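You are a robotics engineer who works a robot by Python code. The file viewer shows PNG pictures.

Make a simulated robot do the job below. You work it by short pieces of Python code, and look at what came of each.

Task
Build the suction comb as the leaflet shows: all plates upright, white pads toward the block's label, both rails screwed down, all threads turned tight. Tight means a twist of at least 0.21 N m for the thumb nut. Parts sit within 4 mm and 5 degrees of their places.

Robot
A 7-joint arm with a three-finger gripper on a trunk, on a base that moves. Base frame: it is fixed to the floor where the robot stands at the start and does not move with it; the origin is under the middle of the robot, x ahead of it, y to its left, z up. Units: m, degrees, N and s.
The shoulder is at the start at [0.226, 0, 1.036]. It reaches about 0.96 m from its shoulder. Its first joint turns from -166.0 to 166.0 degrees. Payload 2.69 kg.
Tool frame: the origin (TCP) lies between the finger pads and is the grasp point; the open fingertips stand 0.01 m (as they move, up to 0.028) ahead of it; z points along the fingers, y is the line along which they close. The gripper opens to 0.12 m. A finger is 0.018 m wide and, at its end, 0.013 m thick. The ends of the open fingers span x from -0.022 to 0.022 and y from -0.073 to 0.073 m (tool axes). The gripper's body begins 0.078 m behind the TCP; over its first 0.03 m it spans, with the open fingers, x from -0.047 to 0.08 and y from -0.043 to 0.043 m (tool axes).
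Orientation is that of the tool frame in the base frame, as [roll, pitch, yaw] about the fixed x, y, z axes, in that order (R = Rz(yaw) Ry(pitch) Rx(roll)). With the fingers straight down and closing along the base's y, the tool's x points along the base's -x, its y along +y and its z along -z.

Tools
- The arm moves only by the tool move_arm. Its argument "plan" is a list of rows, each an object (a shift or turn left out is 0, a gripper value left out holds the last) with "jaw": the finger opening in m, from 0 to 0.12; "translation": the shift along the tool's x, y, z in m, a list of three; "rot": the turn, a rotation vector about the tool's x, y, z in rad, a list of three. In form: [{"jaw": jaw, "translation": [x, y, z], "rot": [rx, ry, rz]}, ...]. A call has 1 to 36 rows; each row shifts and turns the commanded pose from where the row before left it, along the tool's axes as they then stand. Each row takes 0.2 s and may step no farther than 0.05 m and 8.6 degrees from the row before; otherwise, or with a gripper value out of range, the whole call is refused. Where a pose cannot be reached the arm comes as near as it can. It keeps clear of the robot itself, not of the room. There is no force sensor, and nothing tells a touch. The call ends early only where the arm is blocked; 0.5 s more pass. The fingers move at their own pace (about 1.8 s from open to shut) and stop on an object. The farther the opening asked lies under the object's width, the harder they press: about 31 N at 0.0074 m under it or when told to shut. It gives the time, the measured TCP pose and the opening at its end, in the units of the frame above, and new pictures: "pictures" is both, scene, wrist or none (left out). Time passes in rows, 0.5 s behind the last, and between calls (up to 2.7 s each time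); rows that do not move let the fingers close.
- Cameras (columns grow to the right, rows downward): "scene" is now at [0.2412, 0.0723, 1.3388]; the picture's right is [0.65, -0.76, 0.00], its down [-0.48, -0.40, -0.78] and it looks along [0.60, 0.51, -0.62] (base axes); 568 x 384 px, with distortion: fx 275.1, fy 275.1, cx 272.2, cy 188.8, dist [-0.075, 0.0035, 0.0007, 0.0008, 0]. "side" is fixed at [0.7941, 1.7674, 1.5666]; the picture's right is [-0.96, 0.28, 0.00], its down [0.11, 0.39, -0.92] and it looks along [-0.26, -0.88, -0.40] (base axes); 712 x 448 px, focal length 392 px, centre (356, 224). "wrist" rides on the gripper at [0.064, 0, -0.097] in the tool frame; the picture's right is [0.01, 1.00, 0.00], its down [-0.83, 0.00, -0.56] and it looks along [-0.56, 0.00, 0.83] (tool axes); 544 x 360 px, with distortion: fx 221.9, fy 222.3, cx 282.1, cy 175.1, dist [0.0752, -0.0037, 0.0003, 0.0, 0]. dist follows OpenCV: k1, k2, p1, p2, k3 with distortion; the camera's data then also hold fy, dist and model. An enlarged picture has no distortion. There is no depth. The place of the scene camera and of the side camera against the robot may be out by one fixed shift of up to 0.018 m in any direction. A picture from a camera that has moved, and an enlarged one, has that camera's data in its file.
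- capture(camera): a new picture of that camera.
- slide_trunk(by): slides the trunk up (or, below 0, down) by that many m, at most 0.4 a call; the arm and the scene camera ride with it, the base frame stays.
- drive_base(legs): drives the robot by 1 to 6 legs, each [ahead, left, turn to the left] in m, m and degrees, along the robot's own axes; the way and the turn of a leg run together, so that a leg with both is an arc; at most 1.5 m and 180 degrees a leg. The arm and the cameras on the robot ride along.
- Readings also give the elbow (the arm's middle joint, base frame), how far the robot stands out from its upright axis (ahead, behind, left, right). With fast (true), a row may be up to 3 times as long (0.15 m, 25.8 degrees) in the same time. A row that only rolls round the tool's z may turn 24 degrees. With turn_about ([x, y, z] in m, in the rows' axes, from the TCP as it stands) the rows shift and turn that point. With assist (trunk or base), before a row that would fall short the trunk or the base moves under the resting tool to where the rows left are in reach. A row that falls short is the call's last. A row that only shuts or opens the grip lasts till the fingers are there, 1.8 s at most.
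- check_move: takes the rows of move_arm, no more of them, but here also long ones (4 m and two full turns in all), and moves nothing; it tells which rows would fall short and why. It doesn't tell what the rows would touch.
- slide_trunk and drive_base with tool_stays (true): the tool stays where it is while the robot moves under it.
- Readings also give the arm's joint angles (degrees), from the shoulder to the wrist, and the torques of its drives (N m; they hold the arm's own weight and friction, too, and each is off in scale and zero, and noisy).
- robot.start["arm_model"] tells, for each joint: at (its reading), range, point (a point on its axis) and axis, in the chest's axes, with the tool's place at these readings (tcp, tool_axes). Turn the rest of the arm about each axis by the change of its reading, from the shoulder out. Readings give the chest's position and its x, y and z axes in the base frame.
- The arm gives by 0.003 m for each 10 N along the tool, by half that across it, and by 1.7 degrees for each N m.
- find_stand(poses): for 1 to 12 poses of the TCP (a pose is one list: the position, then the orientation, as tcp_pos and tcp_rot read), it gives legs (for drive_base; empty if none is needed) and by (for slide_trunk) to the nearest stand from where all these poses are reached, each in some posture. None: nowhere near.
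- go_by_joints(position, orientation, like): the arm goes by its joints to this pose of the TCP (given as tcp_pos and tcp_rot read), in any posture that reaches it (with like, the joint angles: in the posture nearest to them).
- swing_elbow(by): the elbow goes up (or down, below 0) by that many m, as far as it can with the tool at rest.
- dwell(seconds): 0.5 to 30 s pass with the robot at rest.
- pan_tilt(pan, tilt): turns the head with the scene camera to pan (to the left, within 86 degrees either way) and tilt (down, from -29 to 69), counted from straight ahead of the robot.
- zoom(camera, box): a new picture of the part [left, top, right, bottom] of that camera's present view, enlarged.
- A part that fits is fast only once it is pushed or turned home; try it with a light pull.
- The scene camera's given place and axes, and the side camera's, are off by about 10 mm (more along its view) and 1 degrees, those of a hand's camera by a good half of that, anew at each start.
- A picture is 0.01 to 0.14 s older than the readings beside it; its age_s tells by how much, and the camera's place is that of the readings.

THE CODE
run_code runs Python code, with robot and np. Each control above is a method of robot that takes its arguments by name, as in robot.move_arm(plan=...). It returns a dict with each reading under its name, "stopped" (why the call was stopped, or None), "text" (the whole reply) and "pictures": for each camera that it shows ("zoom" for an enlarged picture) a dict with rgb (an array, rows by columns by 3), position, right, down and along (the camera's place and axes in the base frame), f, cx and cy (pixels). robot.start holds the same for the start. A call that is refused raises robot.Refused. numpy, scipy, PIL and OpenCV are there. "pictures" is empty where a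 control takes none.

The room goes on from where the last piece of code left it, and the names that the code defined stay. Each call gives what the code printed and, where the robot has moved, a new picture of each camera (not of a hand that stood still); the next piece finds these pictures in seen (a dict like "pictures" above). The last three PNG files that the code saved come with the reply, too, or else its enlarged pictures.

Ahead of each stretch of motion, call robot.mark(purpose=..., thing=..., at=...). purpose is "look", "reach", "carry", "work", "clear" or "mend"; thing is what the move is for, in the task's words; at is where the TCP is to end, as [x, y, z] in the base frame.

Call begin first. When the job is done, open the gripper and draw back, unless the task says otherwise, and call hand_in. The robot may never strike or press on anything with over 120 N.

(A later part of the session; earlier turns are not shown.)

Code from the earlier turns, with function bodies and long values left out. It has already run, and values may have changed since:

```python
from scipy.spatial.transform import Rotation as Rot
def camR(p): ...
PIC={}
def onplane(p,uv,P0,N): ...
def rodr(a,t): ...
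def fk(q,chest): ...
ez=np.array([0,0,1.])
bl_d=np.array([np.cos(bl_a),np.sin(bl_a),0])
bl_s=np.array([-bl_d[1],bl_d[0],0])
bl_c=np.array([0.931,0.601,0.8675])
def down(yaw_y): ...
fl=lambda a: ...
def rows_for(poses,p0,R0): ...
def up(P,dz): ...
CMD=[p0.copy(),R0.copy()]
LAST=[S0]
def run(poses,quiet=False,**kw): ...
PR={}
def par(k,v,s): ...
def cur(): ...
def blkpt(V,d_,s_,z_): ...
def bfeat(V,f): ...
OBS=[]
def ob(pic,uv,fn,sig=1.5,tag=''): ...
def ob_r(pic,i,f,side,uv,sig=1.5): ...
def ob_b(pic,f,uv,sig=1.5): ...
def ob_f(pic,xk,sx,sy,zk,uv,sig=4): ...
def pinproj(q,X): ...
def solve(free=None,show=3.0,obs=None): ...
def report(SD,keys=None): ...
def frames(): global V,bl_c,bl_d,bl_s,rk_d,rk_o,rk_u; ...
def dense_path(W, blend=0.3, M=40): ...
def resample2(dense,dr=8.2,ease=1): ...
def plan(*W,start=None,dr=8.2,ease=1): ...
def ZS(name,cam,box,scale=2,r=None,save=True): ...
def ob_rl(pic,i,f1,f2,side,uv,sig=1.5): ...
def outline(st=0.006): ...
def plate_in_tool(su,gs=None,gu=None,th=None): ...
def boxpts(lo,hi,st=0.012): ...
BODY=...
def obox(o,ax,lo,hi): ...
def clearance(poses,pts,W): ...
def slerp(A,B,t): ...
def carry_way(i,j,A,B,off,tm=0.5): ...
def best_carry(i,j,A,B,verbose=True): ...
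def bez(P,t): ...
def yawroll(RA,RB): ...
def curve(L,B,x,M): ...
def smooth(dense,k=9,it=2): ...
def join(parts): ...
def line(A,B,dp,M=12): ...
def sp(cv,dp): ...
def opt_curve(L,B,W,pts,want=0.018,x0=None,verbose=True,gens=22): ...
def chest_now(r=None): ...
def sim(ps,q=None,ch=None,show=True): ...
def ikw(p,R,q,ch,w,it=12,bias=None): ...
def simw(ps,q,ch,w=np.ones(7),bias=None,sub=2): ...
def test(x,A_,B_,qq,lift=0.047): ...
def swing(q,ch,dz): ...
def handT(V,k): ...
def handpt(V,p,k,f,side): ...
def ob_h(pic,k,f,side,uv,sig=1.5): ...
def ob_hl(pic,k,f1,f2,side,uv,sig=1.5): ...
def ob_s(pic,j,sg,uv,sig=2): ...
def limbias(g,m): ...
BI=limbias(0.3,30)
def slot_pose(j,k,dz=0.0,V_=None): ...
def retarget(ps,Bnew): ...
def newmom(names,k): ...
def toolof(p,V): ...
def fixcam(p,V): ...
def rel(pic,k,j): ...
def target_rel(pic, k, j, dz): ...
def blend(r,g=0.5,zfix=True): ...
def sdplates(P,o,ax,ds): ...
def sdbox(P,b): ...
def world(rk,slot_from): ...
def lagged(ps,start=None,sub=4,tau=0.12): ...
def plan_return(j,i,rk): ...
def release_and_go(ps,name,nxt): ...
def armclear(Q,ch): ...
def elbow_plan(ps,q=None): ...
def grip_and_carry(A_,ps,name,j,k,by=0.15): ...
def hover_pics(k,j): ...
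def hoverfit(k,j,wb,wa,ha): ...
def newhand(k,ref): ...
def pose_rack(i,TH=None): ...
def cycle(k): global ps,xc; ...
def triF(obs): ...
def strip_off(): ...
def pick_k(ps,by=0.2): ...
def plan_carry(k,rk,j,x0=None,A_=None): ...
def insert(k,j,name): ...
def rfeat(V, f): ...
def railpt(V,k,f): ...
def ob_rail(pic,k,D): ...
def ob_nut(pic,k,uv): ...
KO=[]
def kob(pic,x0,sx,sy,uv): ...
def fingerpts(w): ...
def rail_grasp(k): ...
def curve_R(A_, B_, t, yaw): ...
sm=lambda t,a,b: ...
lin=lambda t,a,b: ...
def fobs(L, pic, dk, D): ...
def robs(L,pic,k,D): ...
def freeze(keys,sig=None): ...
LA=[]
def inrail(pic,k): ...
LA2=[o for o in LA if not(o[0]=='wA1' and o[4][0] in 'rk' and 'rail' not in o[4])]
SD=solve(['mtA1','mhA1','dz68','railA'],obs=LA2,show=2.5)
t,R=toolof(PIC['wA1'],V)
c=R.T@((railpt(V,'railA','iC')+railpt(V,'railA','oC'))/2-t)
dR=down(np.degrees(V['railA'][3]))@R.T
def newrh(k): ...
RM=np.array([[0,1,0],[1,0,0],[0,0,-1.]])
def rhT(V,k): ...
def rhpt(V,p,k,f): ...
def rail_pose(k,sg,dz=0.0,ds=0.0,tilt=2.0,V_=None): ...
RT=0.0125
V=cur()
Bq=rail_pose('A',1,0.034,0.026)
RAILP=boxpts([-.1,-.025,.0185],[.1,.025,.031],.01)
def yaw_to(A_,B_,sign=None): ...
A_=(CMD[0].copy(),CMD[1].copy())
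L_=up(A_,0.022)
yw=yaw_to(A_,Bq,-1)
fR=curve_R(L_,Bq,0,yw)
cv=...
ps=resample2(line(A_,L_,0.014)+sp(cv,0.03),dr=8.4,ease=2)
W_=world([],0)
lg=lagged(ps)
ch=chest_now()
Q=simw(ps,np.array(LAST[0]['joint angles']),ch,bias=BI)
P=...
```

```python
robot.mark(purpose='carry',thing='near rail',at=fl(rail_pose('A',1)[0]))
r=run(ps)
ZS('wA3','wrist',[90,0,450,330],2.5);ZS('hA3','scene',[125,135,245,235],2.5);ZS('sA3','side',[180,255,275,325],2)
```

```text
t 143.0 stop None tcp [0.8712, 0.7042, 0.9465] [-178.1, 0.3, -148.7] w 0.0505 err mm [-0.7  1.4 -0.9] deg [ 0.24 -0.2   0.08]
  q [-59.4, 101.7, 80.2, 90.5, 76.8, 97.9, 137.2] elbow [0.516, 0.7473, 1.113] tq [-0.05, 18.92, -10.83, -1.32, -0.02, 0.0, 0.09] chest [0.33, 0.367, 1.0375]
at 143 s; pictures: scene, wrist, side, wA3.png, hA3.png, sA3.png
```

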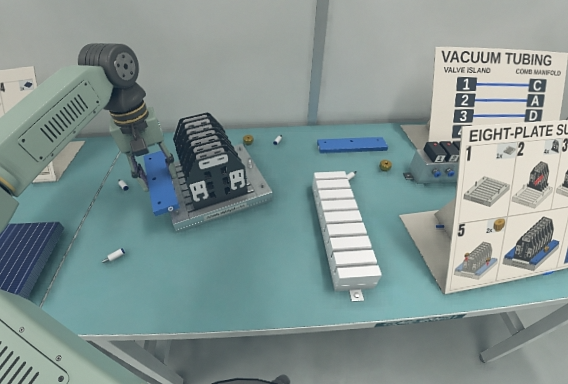

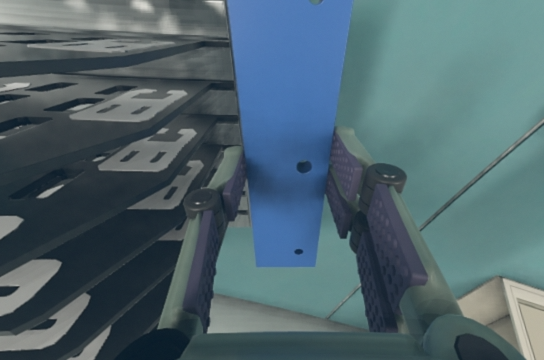

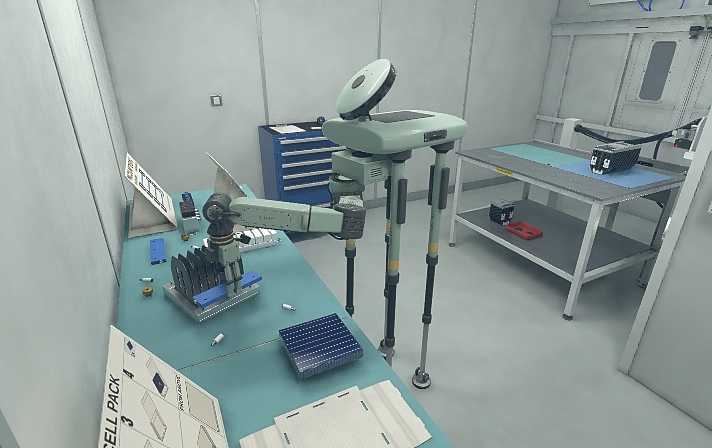

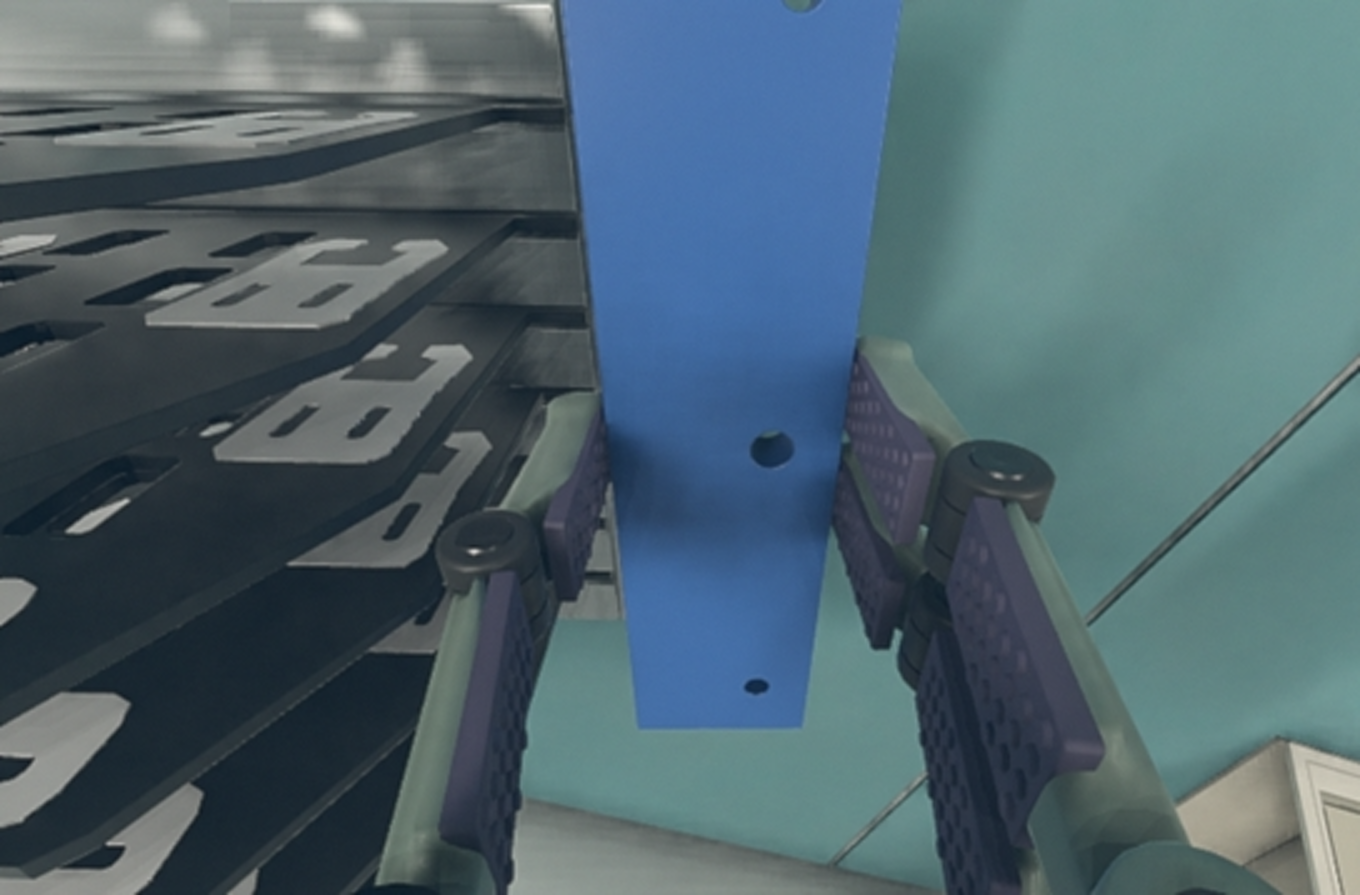

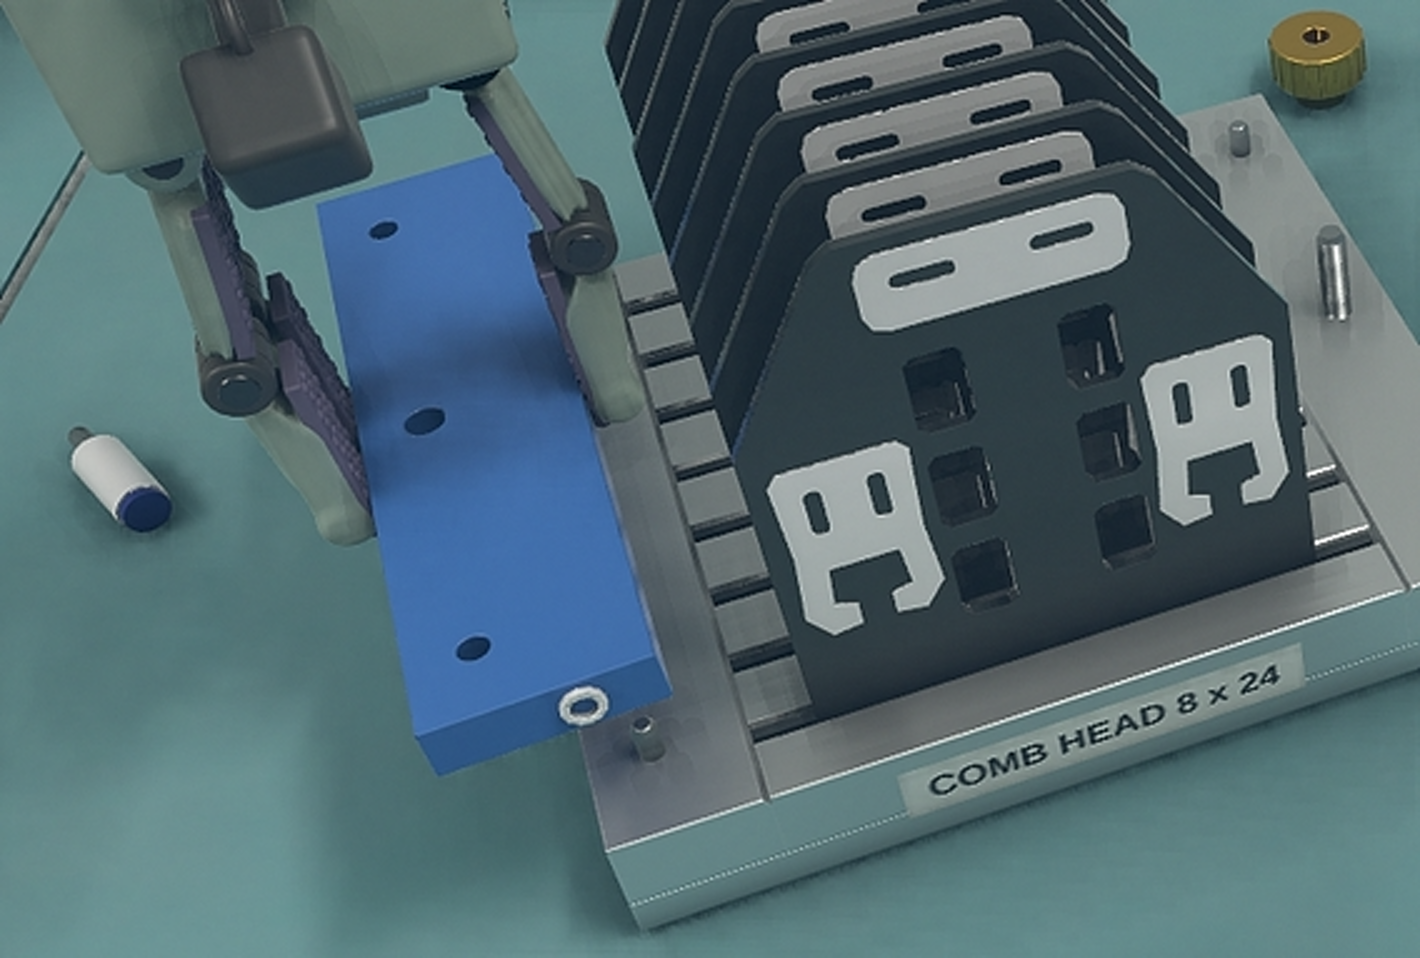

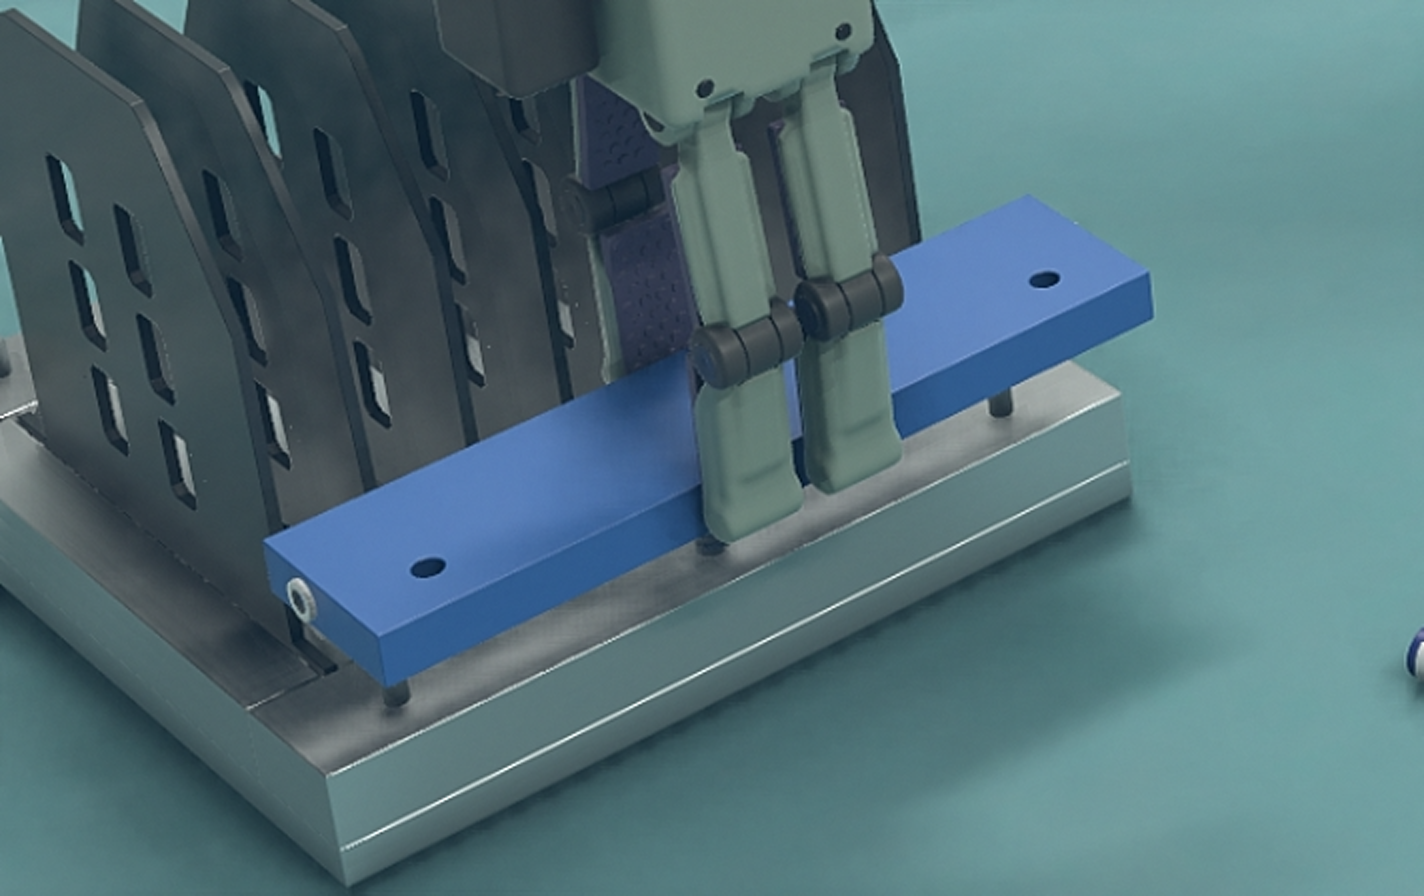

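```python
_fix1=fixcam
def fixcam(p,V):
    q=_fix1(p,V)
    if p['cam']=='side' and ('ms%s'%p.get('mom')) in V:
        q['right'],q['down'],q['along']=(Rot.from_rotvec(V['ms%s'%p['mom']]).as_matrix()@camR(q)).T
    return q
def railfit(k,sg,m,pics,extra=()):
    newmom(list(pics),m);par('ms'+m,[0]*3,0.0007);PR['mt'+m][2][:3]=0.001;L=[]
    for pic,D in pics.items():
        for f,uv in D.items():
            uv=np.array(uv,float)
            if isinstance(f,tuple): L.append((pic,uv,lambda V,p,f=f:(rhpt(V,p,k,f[0]),rhpt(V,p,k,f[1])),2,'edge'))
            elif f[0] in 'hio': L.append((pic,uv,lambda V,p,f=f:rhpt(V,p,k,f),2.5 if pic[0]=='w' else 1.5,f))
            else: L.append((pic,uv,lambda V,p,f=f:bfeat(V,f),2 if f[0] in 'bps' else 1.5,f))
    SD=solve(['rh'+k,'mt'+m,'mh'+m,'ms'+m]+list(extra),obs=L,show=2.5);report(SD);V=cur();p=PIC[list(pics)[0]];t,R=toolof(p,V)
    co=lambda X:np.round(np.array([(X-bl_c)@bl_d,(X-bl_c)@bl_s*sg,(X-bl_c)[2]])*1000,1)
    for f in('hLb','hCb','hRb'):print(f,co(rhpt(V,p,k,f)))
    print('thumb tip',co(t+R@[0,-.032,.027]),'knuckle',co(t+R@[0,-.0383,-.0225]))
railfit('A',1,'A3',{'hA3':{'oL':(414,737),'iL':(658,655),'oR':(317,206),'oLb':(440,777),'iLb':(672,694),'hL':(473,648),'hC':(424,420),'hR':(383,230),'cFL':(607,851),'bFL':(646,932),'cBR':(1263,94),'pFL':(642,724),'pBR':(1239,126),'sR':(1329,234)},
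'sA3':{'oL':(1150,270),'iL':(1029,195),'oR':(379,637),'iR':(264,540),'oLb':(1154,316),'oRb':(388,688),'hL':(1044,279),'hR':(428,567),'cBL':(329,774),'bBL':(348,887),'cFL':(1120,394),'bFL':(1132,495)},
'wA3':{'hC':(771,449),'hR':(756,686),'iR':(638,728),'oR':(802,727),('iL','iR'):(563,10),('oL','oR'):(902,10)}},extra=['rt'])
```

```text
rms 0.9
  out hA3 iL [658. 655.] [-4.4 -0.5]
rt [13.5] +- [0.3]
rhA [ 0.8  9.1 16.9  1.5  7.2 -2.3] +- [0.6 0.2 0.5 4.9 2.3 2.3]
mtA3 [ 0.2 -0.1  0.8 -0.1  0.1  5.1] +- [0.5 0.4 0.5 1.9 1.9 2.4]
mhA3 [0.6 0.  0.1] +- [0.6 0.4 0.6]
msA3 [ 0.1  0.2 -0.1] +- [0.2 0.6 0.4]
hLb [-80.7 125.7  34.8]
hCb [ -0.6 126.4  34.6]
hRb [ 79.6 127.1  34.4]
thumb tip [ 0.6 85.4 39.4] knuckle [ 0.4 80.8 89. ]
at 143 s; pictures: none, as the robot has not moved
```

```python
def railfit(k,sg,m,pics,extra=(),fing={}):
    newmom(list(pics),m);par('ms'+m,[0]*3,0.0007);PR['mt'+m][2][:3]=0.001;L=[]
    for pic,D in pics.items():
        for f,uv in D.items():
            uv=np.array(uv,float)
            if isinstance(f,tuple): L.append((pic,uv,lambda V,p,f=f:(rhpt(V,p,k,f[0]),rhpt(V,p,k,f[1])),3,'edge'))
            elif f[0] in 'hio': L.append((pic,uv,lambda V,p,f=f:rhpt(V,p,k,f),3.5 if pic[0]=='w' else 1.5,f))
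            else: L.append((pic,uv,lambda V,p,f=f:bfeat(V,f),2 if f[0] in 'bps' else 1.5,f))
    for pic,D in fing.items(): fobs(L,pic,'dz50',D)
    SD=solve(['rh'+k,'mt'+m,'mh'+m,'ms'+m]+list(extra),obs=L,show=2.0);report(SD);V=cur();p=PIC[list(pics)[0]];t,R=toolof(p,V)
    co=lambda X:np.round(np.array([(X-bl_c)@bl_d,(X-bl_c)@bl_s*sg,(X-bl_c)[2]])*1000,1)
    for f in('hLb','hCb','hRb'):print(f,co(rhpt(V,p,k,f)))
    print('thumb tip',co(t+R@[0,-.032,.027]),'knuckle',co(t+R@[0,-.0383,-.0225]))
par('dz50',0.001,0.001)
PA3={'hA3':{'oL':(414,737),'iL':(658,655),'oR':(317,206),'oLb':(440,777),'iLb':(672,694),'hL':(473,648),'hC':(424,420),'hR':(383,230),'cFL':(607,851),'bFL':(646,932),'cBR':(1263,94),'pFL':(642,724),'pBR':(1239,126),'sR':(1329,234)},
'sA3':{'oL':(1150,270),'iL':(1029,195),'oR':(379,637),'iR':(264,540),'oLb':(1154,316),'oRb':(388,688),'hL':(1044,279),'hR':(428,567),'cBL':(329,774),'bBL':(348,887),'cFL':(1120,394),'bFL':(1132,495)},
'wA3':{'hC':(771,449),'hR':(756,686),'iR':(638,728),'oR':(802,727),('iL','iR'):(563,10),('oL','oR'):(902,10)}}
railfit('A',1,'A3',PA3,extra=['dz50'],fing={'hA3':[('k',0.013,1,1,(235,389)),('k',0,1,-1,(583,248))],'sA3':[('k',-0.013,-1,1,(708,358)),('k',0,-1,-1,(573,208)),('k',0.013,-1,1,(811,310))]})
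# where the plates' left shoulders stand
V=cur();cs_=fixcam(PIC['sA3'],V)
for j,uv in [(7,(237,327)),(6,(326,288)),(5,(436,243)),(4,(526,200))]:
    X=onplane(cs_,uv,bl_c+bl_s*V['hb'],bl_s)-bl_c;print(j,round((X@bl_d-0.024*(j-3.5))*1000,1),round(X[2]*1000,1))
```

```text
rms 0.83
  out hA3 iL [658. 655.] [-4.1 -0.6]
  out sA3 cBL [329. 774.] [-2.9  1.2]
  out sA3 cFL [1120.  394.] [ 1.3 -3.1]
rhA [ 1.   9.5 17.3  1.9  6.2 -3.9] +- [0.3 0.2 0.5 4.9 2.4 2.3]
mtA3 [ 0.5 -0.3  1.2  0.2  1.   3.9] +- [0.3 0.3 0.5 1.9 2.  2.3]
mhA3 [ 0.6 -0.   0.3] +- [0.6 0.4 0.6]
msA3 [ 0.1  0.2 -0.1] +- [0.2 0.6 0.4]
dz50 [-0.2] +- [0.6]
hLb [-80.7 125.7  34.8]
hCb [ -0.5 126.4  34.6]
hRb [ 79.6 127.1  34.5]
thumb tip [ 0.7 85.1 39.7] knuckle [ 0.5 80.4 89.4]
7 0.4 84.4
6 3.3 84.9
5 0.6 84.8
4 1.8 86.3
at 143 s; pictures: none, as the robot has not moved
```

```python
_bak={k:[x.copy() for x in v] for k,v in PR.items()}
newmom(['wA2','hA2','sA2'],'A2');par('msA2',[0]*3,0.0007);PR['mtA2'][2][:3]=0.002;PR['mtA2'][2][3:]=0.004;L=[]
for pic,D in {'hA2':{'hC':(737,501),'hR':(1161,473),'oR':(1275,394),'iR':(1243,658),'iL':(123,731),'iRb':(1256,684),'iLb':(157,758)},
 'sA2':{'hC':(631,521),'hL':(773,718),'oL':(741,790),'iL':(978,722),'iR':(625,267),'oR':(409,319),'oLb':(745,848),'iLb':(979,780)}}.items():
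    for f,uv in D.items(): L.append((pic,np.array(uv,float),lambda V,p,f=f:rhpt(V,p,'A',f),1.5,f))
fobs(L,'hA2','dz50',[('k',0,-1,-1,(643,680)),('k',-0.013,-1,1,(828,252))]);fobs(L,'sA2','dz50',[('k',0.013,1,1,(527,440)),('k',0,1,-1,(859,320))])
for pic,xk,sx,uv in [('hA2','fx2',-1,(884,419)),('hA2','fx1',-1,(781,423)),('hA2','fx1',1,(748,425)),('hA2','fx2',1,(651,430))]:
    def fn(V,p,xk=xk,sx=sx):
        t,R=toolof(p,V);return tuple(t+R@np.array([sx*V[xk],p['w']/2+V['pado'],z]) for z in(0,0.027))
    L.append((pic,np.array(uv,float),fn,2,'padedge'))
PR['rhA'][2][0]=0.003
SD=solve(['rhA','mtA2','mhA2','msA2'],obs=L,show=1.5);report(SD)
for k in _bak: PR[k]=_bak[k]
```

```text
rms 0.73
  out hA2 padedge [884. 419.] [-3.8  0. ]
  out hA2 padedge [781. 423.] [5.1 0. ]
rhA [ 0.4 10.2 17.  -0.4  3.1  0.8] +- [0.3 0.3 0.4 4.9 3.9 2.8]
mtA2 [ 0.4  0.1 -0.   0.6 -0.3  3.1] +- [0.5 0.6 0.7 3.6 3.2 2.7]
mhA2 [-0.   0.2 -0.2] +- [1.  0.9 0.8]
msA2 [ 0.1 -0.1  0.1] +- [0.4 0.6 0.5]
at 143 s; pictures: none, as the robot has not moved
```

```python
RT=cur()['rt']
def rail_target(pic,k,sg,dz,dd=0.0,tilt=2.0):
    V=cur();t,R=toolof(PIC[pic],V);pd,Rd=rail_pose(k,sg,dz,0,tilt,V)
    return CMD[0]+(pd+bl_d*dd-t),Rd@R.T@CMD[1]
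T=rail_target('hA3','A',1,0.031,-0.0003);print(T[0]-CMD[0],np.degrees(Rot.from_matrix(T[1]@CMD[1].T).as_rotvec()))
robot.mark(purpose='carry',thing='near rail',at=fl(T[0]))
r=run([(T[0]+bl_s*s+ez*z,T[1]) for s,z in [(0.022,0.003),(0.016,0.002),(0.010,0.001),(0.004,0.0),(0,0)]])
ZS('wA4','wrist',[90,0,450,330],2);ZS('hA4','scene',[125,135,245,235],2.5);ZS('sA4','side',[180,255,275,325],2)
```

```text
[ 0.0138 -0.0226 -0.0036] [ 0.0285 -0.1053 -0.5177]
t 144.4 stop None tcp [0.8853, 0.6808, 0.9427] [-178.1, 0.1, -149.2] w 0.0505 err mm [-0.4  0.7 -1.1] deg [0.11 0.07 0.1 ]
  q [-56.7, 101.7, 80.7, 90.7, 76.8, 97.5, 134.7] elbow [0.5283, 0.7423, 1.114] tq [-0.46, 18.88, -10.71, -1.24, -0.08, 0.02, 0.08] chest [0.33, 0.367, 1.0375]
at 144 s; pictures: scene, wrist, side, wA4.png, hA4.png, sA4.png
```

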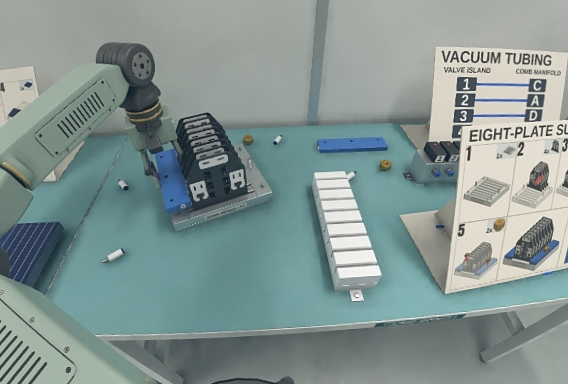

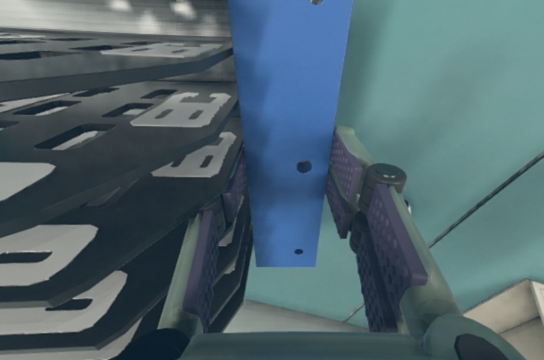

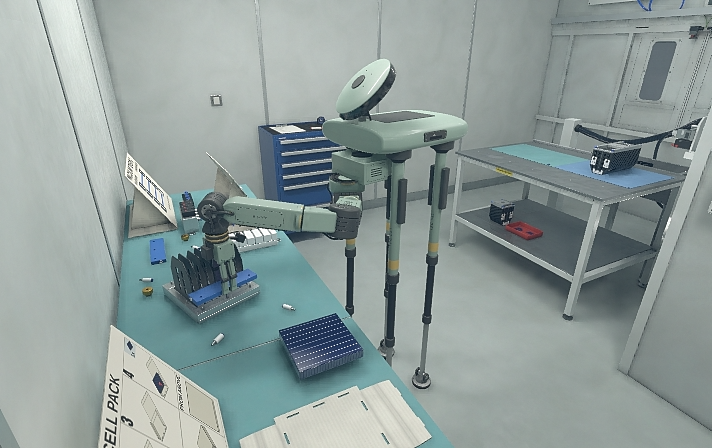

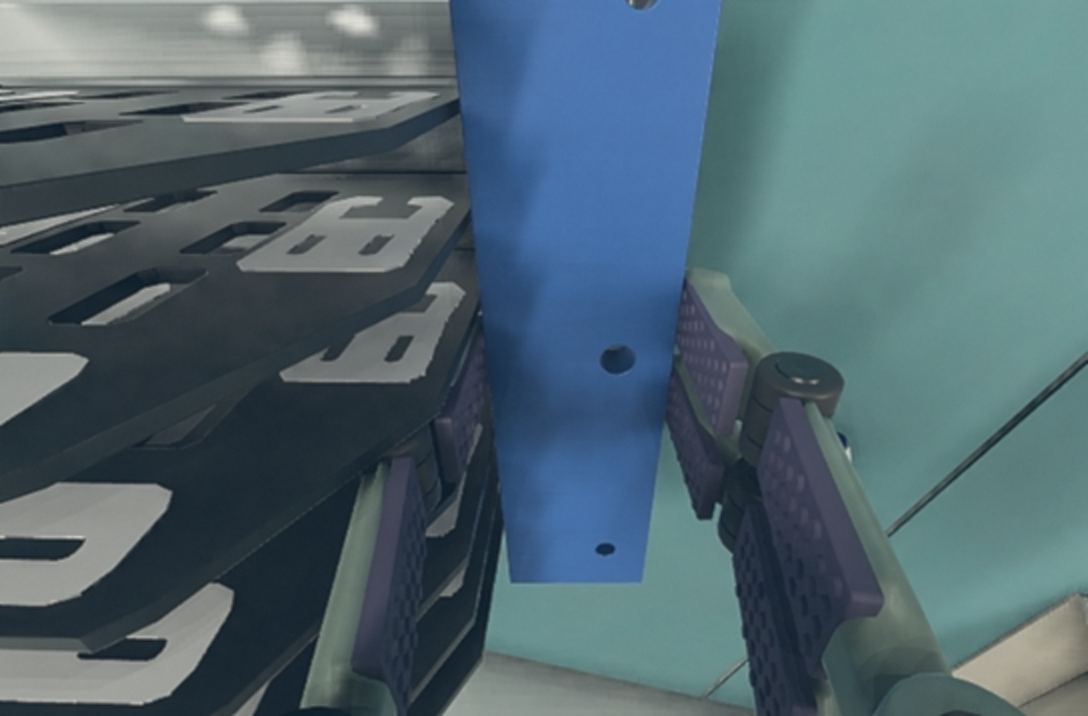

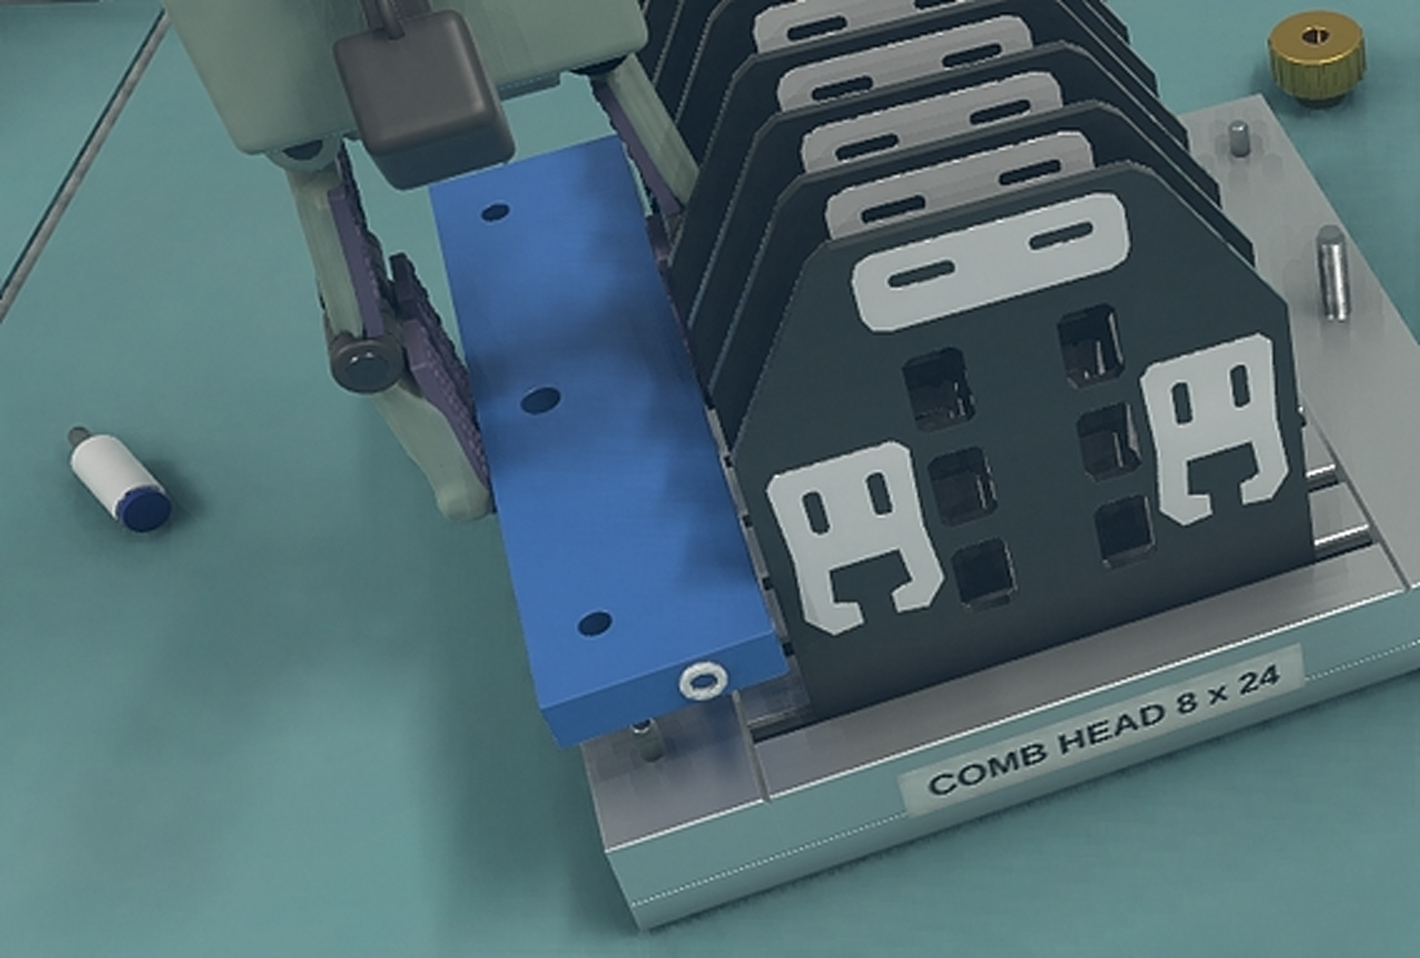

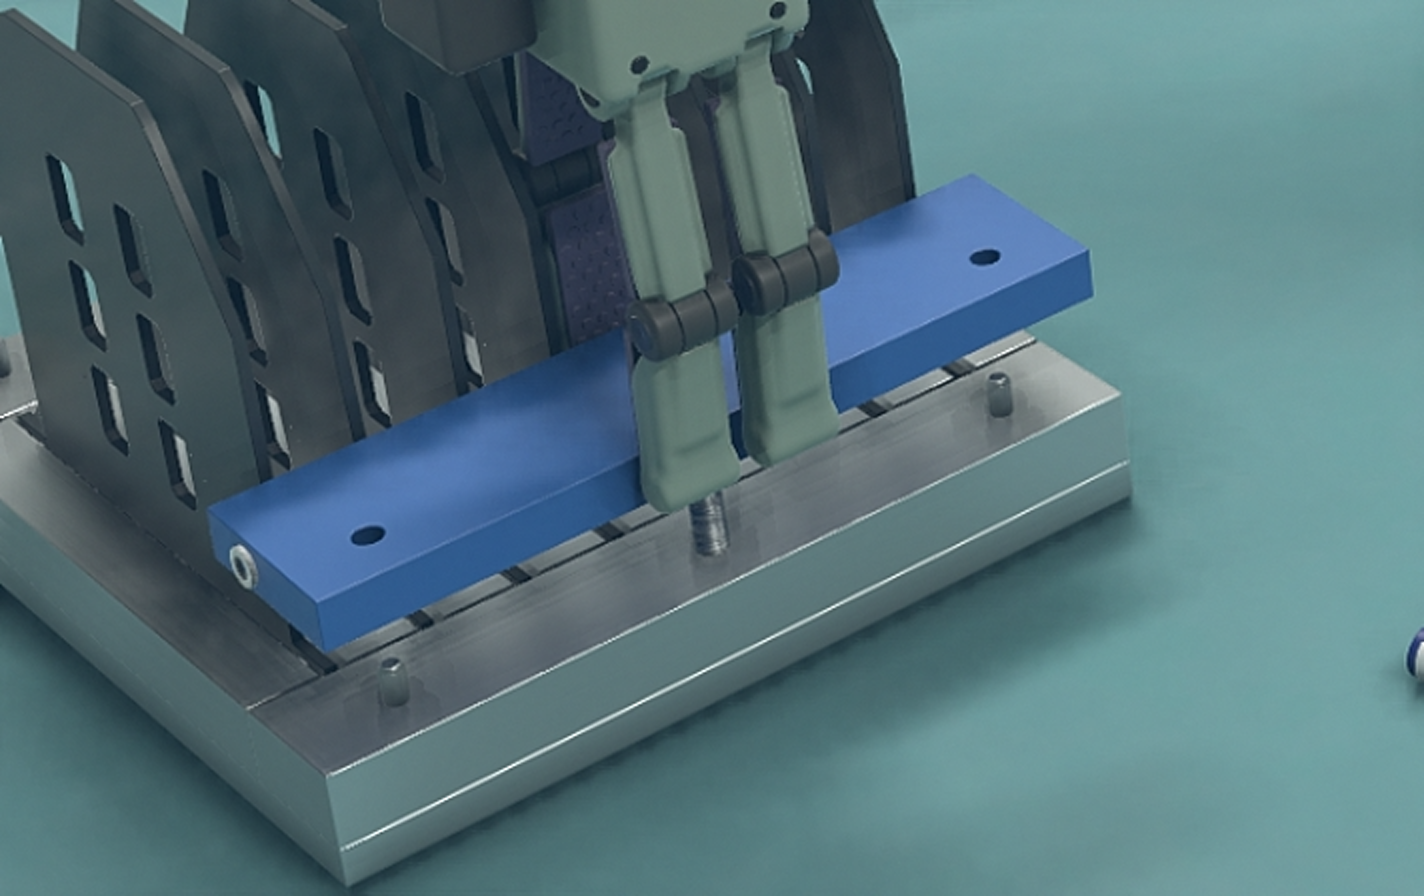

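```python
freeze(['rhA'],np.array([.0004,.0003,.0004,.004,.003,.003]))
blkS={'cBL':(329,774),'bBL':(348,887),'cFL':(1120,394),'bFL':(1132,495),'pBL':(390,663),'pFL':(999,377)}
railfit('A',1,'A4',{'hA4':{'oL':(540,711),'iL':(775,631),'oLb':(561,749),'iLb':(787,670),'hL':(594,623),'hC':(540,400),'hR':(495,212),'cFL':(607,851),'bFL':(646,932),'cBR':(1262,94),'pBR':(1238,126),'sR':(1329,234)},
'sA4':dict({'oL':(1088,250),'iL':(973,174),'oR':(318,601),'iR':(209,508),'oLb':(1093,295),'oRb':(327,651),'hL':(984,257),'hR':(367,536)},**blkS)},
 fing={'hA4':[('k',0.013,1,1,(362,365))],'sA4':[('k',-0.013,-1,1,(641,334))]})
T=rail_target('hA4','A',1,0.0,-0.0001);dv=T[0]-CMD[0];print(dv@bl_d,dv@bl_s,dv[2],np.degrees(Rot.from_matrix(T[1]@CMD[1].T).as_rotvec()))
```

```text
rms 0.75
  out sA4 cBL [329. 774.] [-3.1  1.3]
  out sA4 cFL [1120.  394.] [ 1.2 -3.1]
rhA [ 1.1  9.6 17.2  0.7  2.8 -4.9] +- [0.3 0.3 0.3 3.4 2.1 1.9]
mtA4 [ 0.4  1.3  1.2  0.9 -0.6  0.3] +- [0.3 0.3 0.4 1.9 1.8 1.7]
mhA4 [ 0.4 -0.1  0.2] +- [0.6 0.4 0.6]
msA4 [ 0.   0.2 -0.1] +- [0.1 0.6 0.4]
hLb [-80.1 100.8  30.9]
hCb [  0.  100.7  30.9]
hRb [ 80.1 100.5  30.9]
thumb tip [ 0.9 59.2 35.9] knuckle [ 0.7 54.5 85.6]
-0.0001023593269761794 -0.0007104860041714632 -0.030884459679419662 [-0.0632 -0.0578  0.1253]
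at 144 s; pictures: none, as the robot has not moved
```

```python
T=(T[0]-bl_s*0.0002,T[1])
robot.mark(purpose='carry',thing='near rail',at=fl(T[0]))
r=run([up(T,z) for z in (0.0295,0.027,0.024,0.020,0.016,0.0125)])
ZS('wA5','wrist',[200,100,400,240],1.5);ZS('hA5','scene',[125,135,245,235],2);ZS('sA5','side',[180,255,275,325],2)
```

```text
t 145.9 stop None tcp [0.8864, 0.6795, 0.9254] [-178.1, 0.1, -149.1] w 0.0505 err mm [0.3 0.2 0. ] deg [0.17 0.13 0.08]
  q [-56.8, 100.4, 81.9, 91.7, 78.0, 96.2, 134.3] elbow [0.5274, 0.7402, 1.106] tq [1.66, 19.2, -10.6, -0.59, -0.38, -0.26, 0.04] chest [0.3299, 0.3671, 1.0375]
at 146 s; pictures: scene, wrist, side, wA5.png, hA5.png, sA5.png
```

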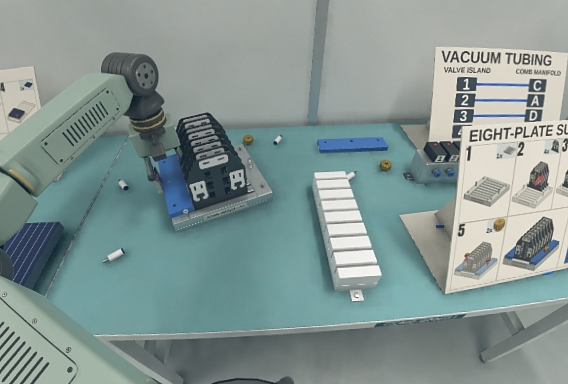

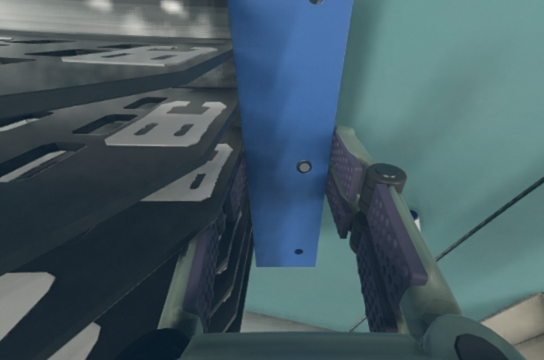

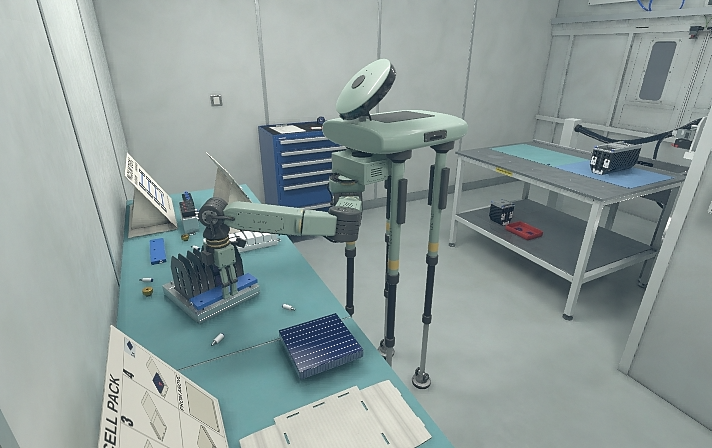

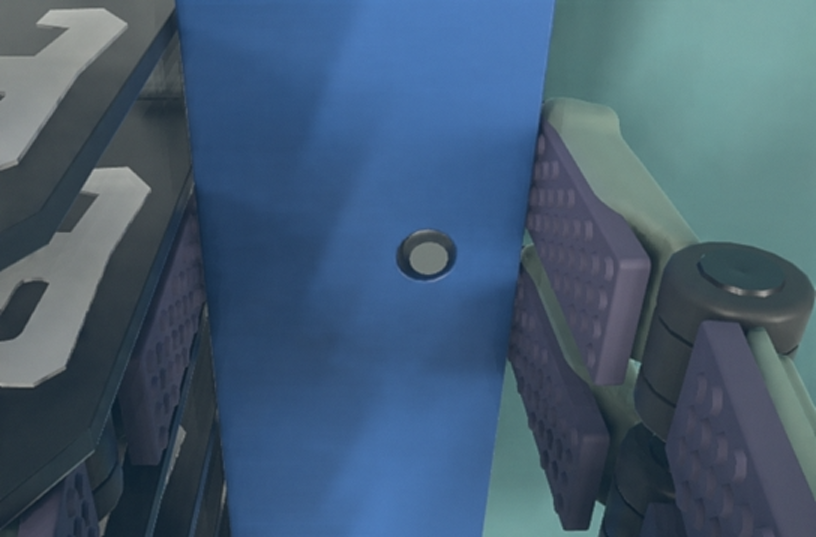

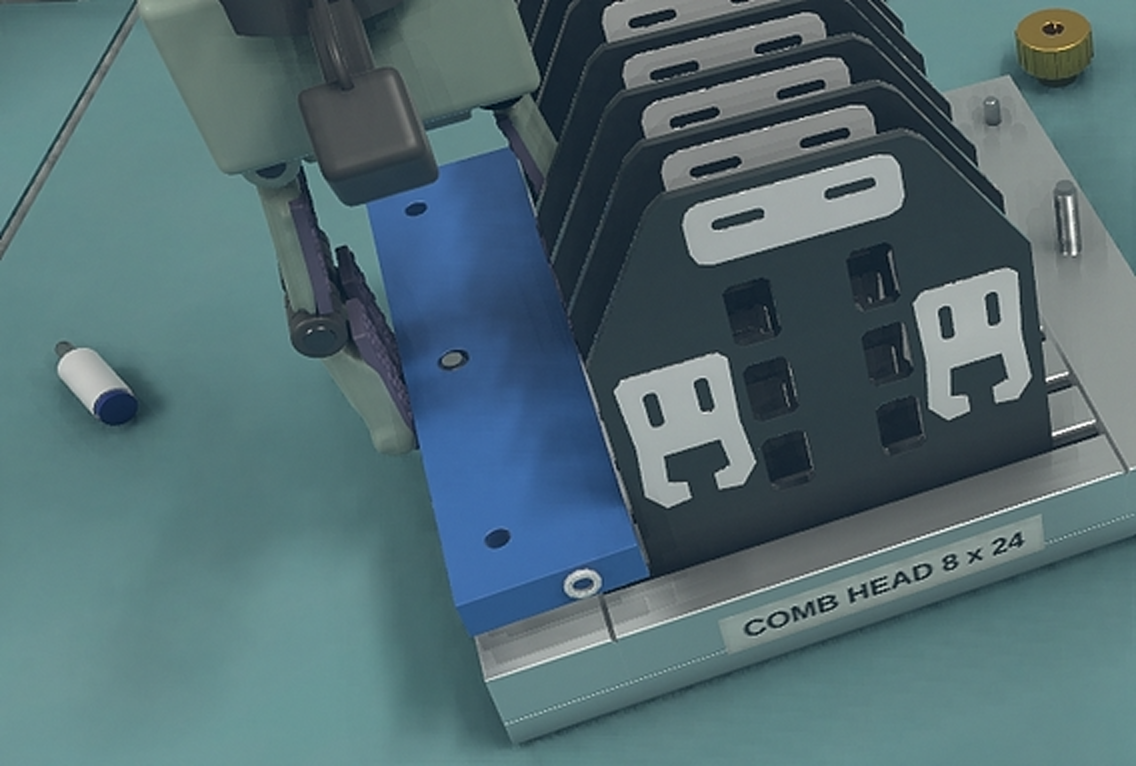

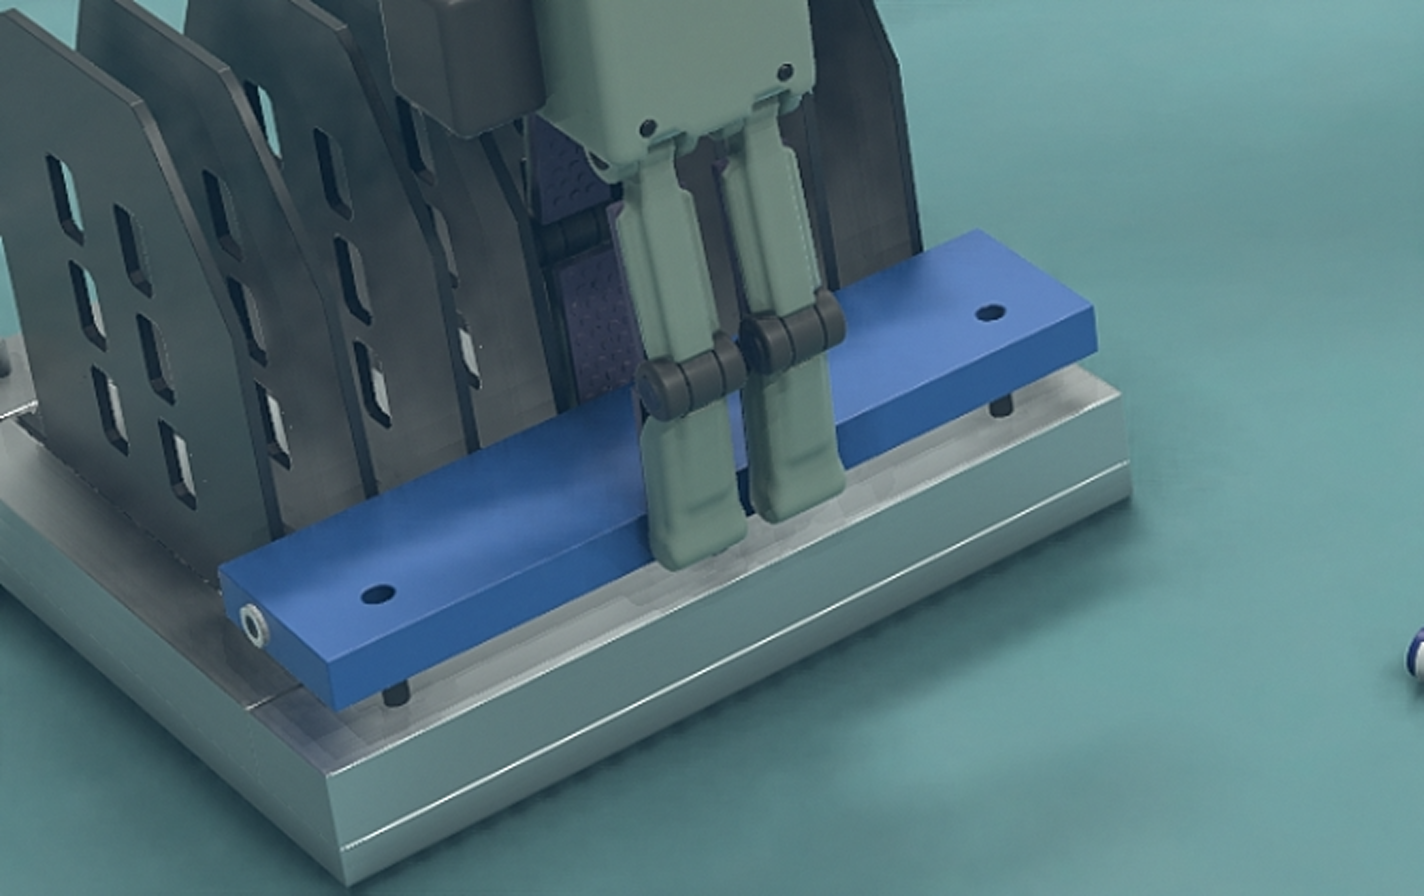

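```python
T=(T[0]+bl_s*0.0004,T[1])
r=run([up(T,z) for z in (0.0105,0.008,0.005,0.002,0.0)])
ZS('wA6','wrist',[200,0,400,240],1.5);ZS('hA6','scene',[125,135,245,235],2);ZS('sA6','side',[180,255,275,325],2)
```

```text
t 147.2 stop None tcp [0.8854, 0.6796, 0.9132] [-178.1, 0.3, -149.1] w 0.0505 err mm [-0.5 -0.   0.3] deg [ 0.27 -0.04  0.08]
  q [-57.1, 99.6, 82.8, 92.5, 79.0, 95.1, 133.9] elbow [0.5286, 0.7453, 1.1001] tq [1.13, 18.44, -10.48, 0.18, -0.87, -0.06, 0.16] chest [0.33, 0.3671, 1.0375]
at 147 s; pictures: scene, wrist, side, wA6.png, hA6.png, sA6.png
```

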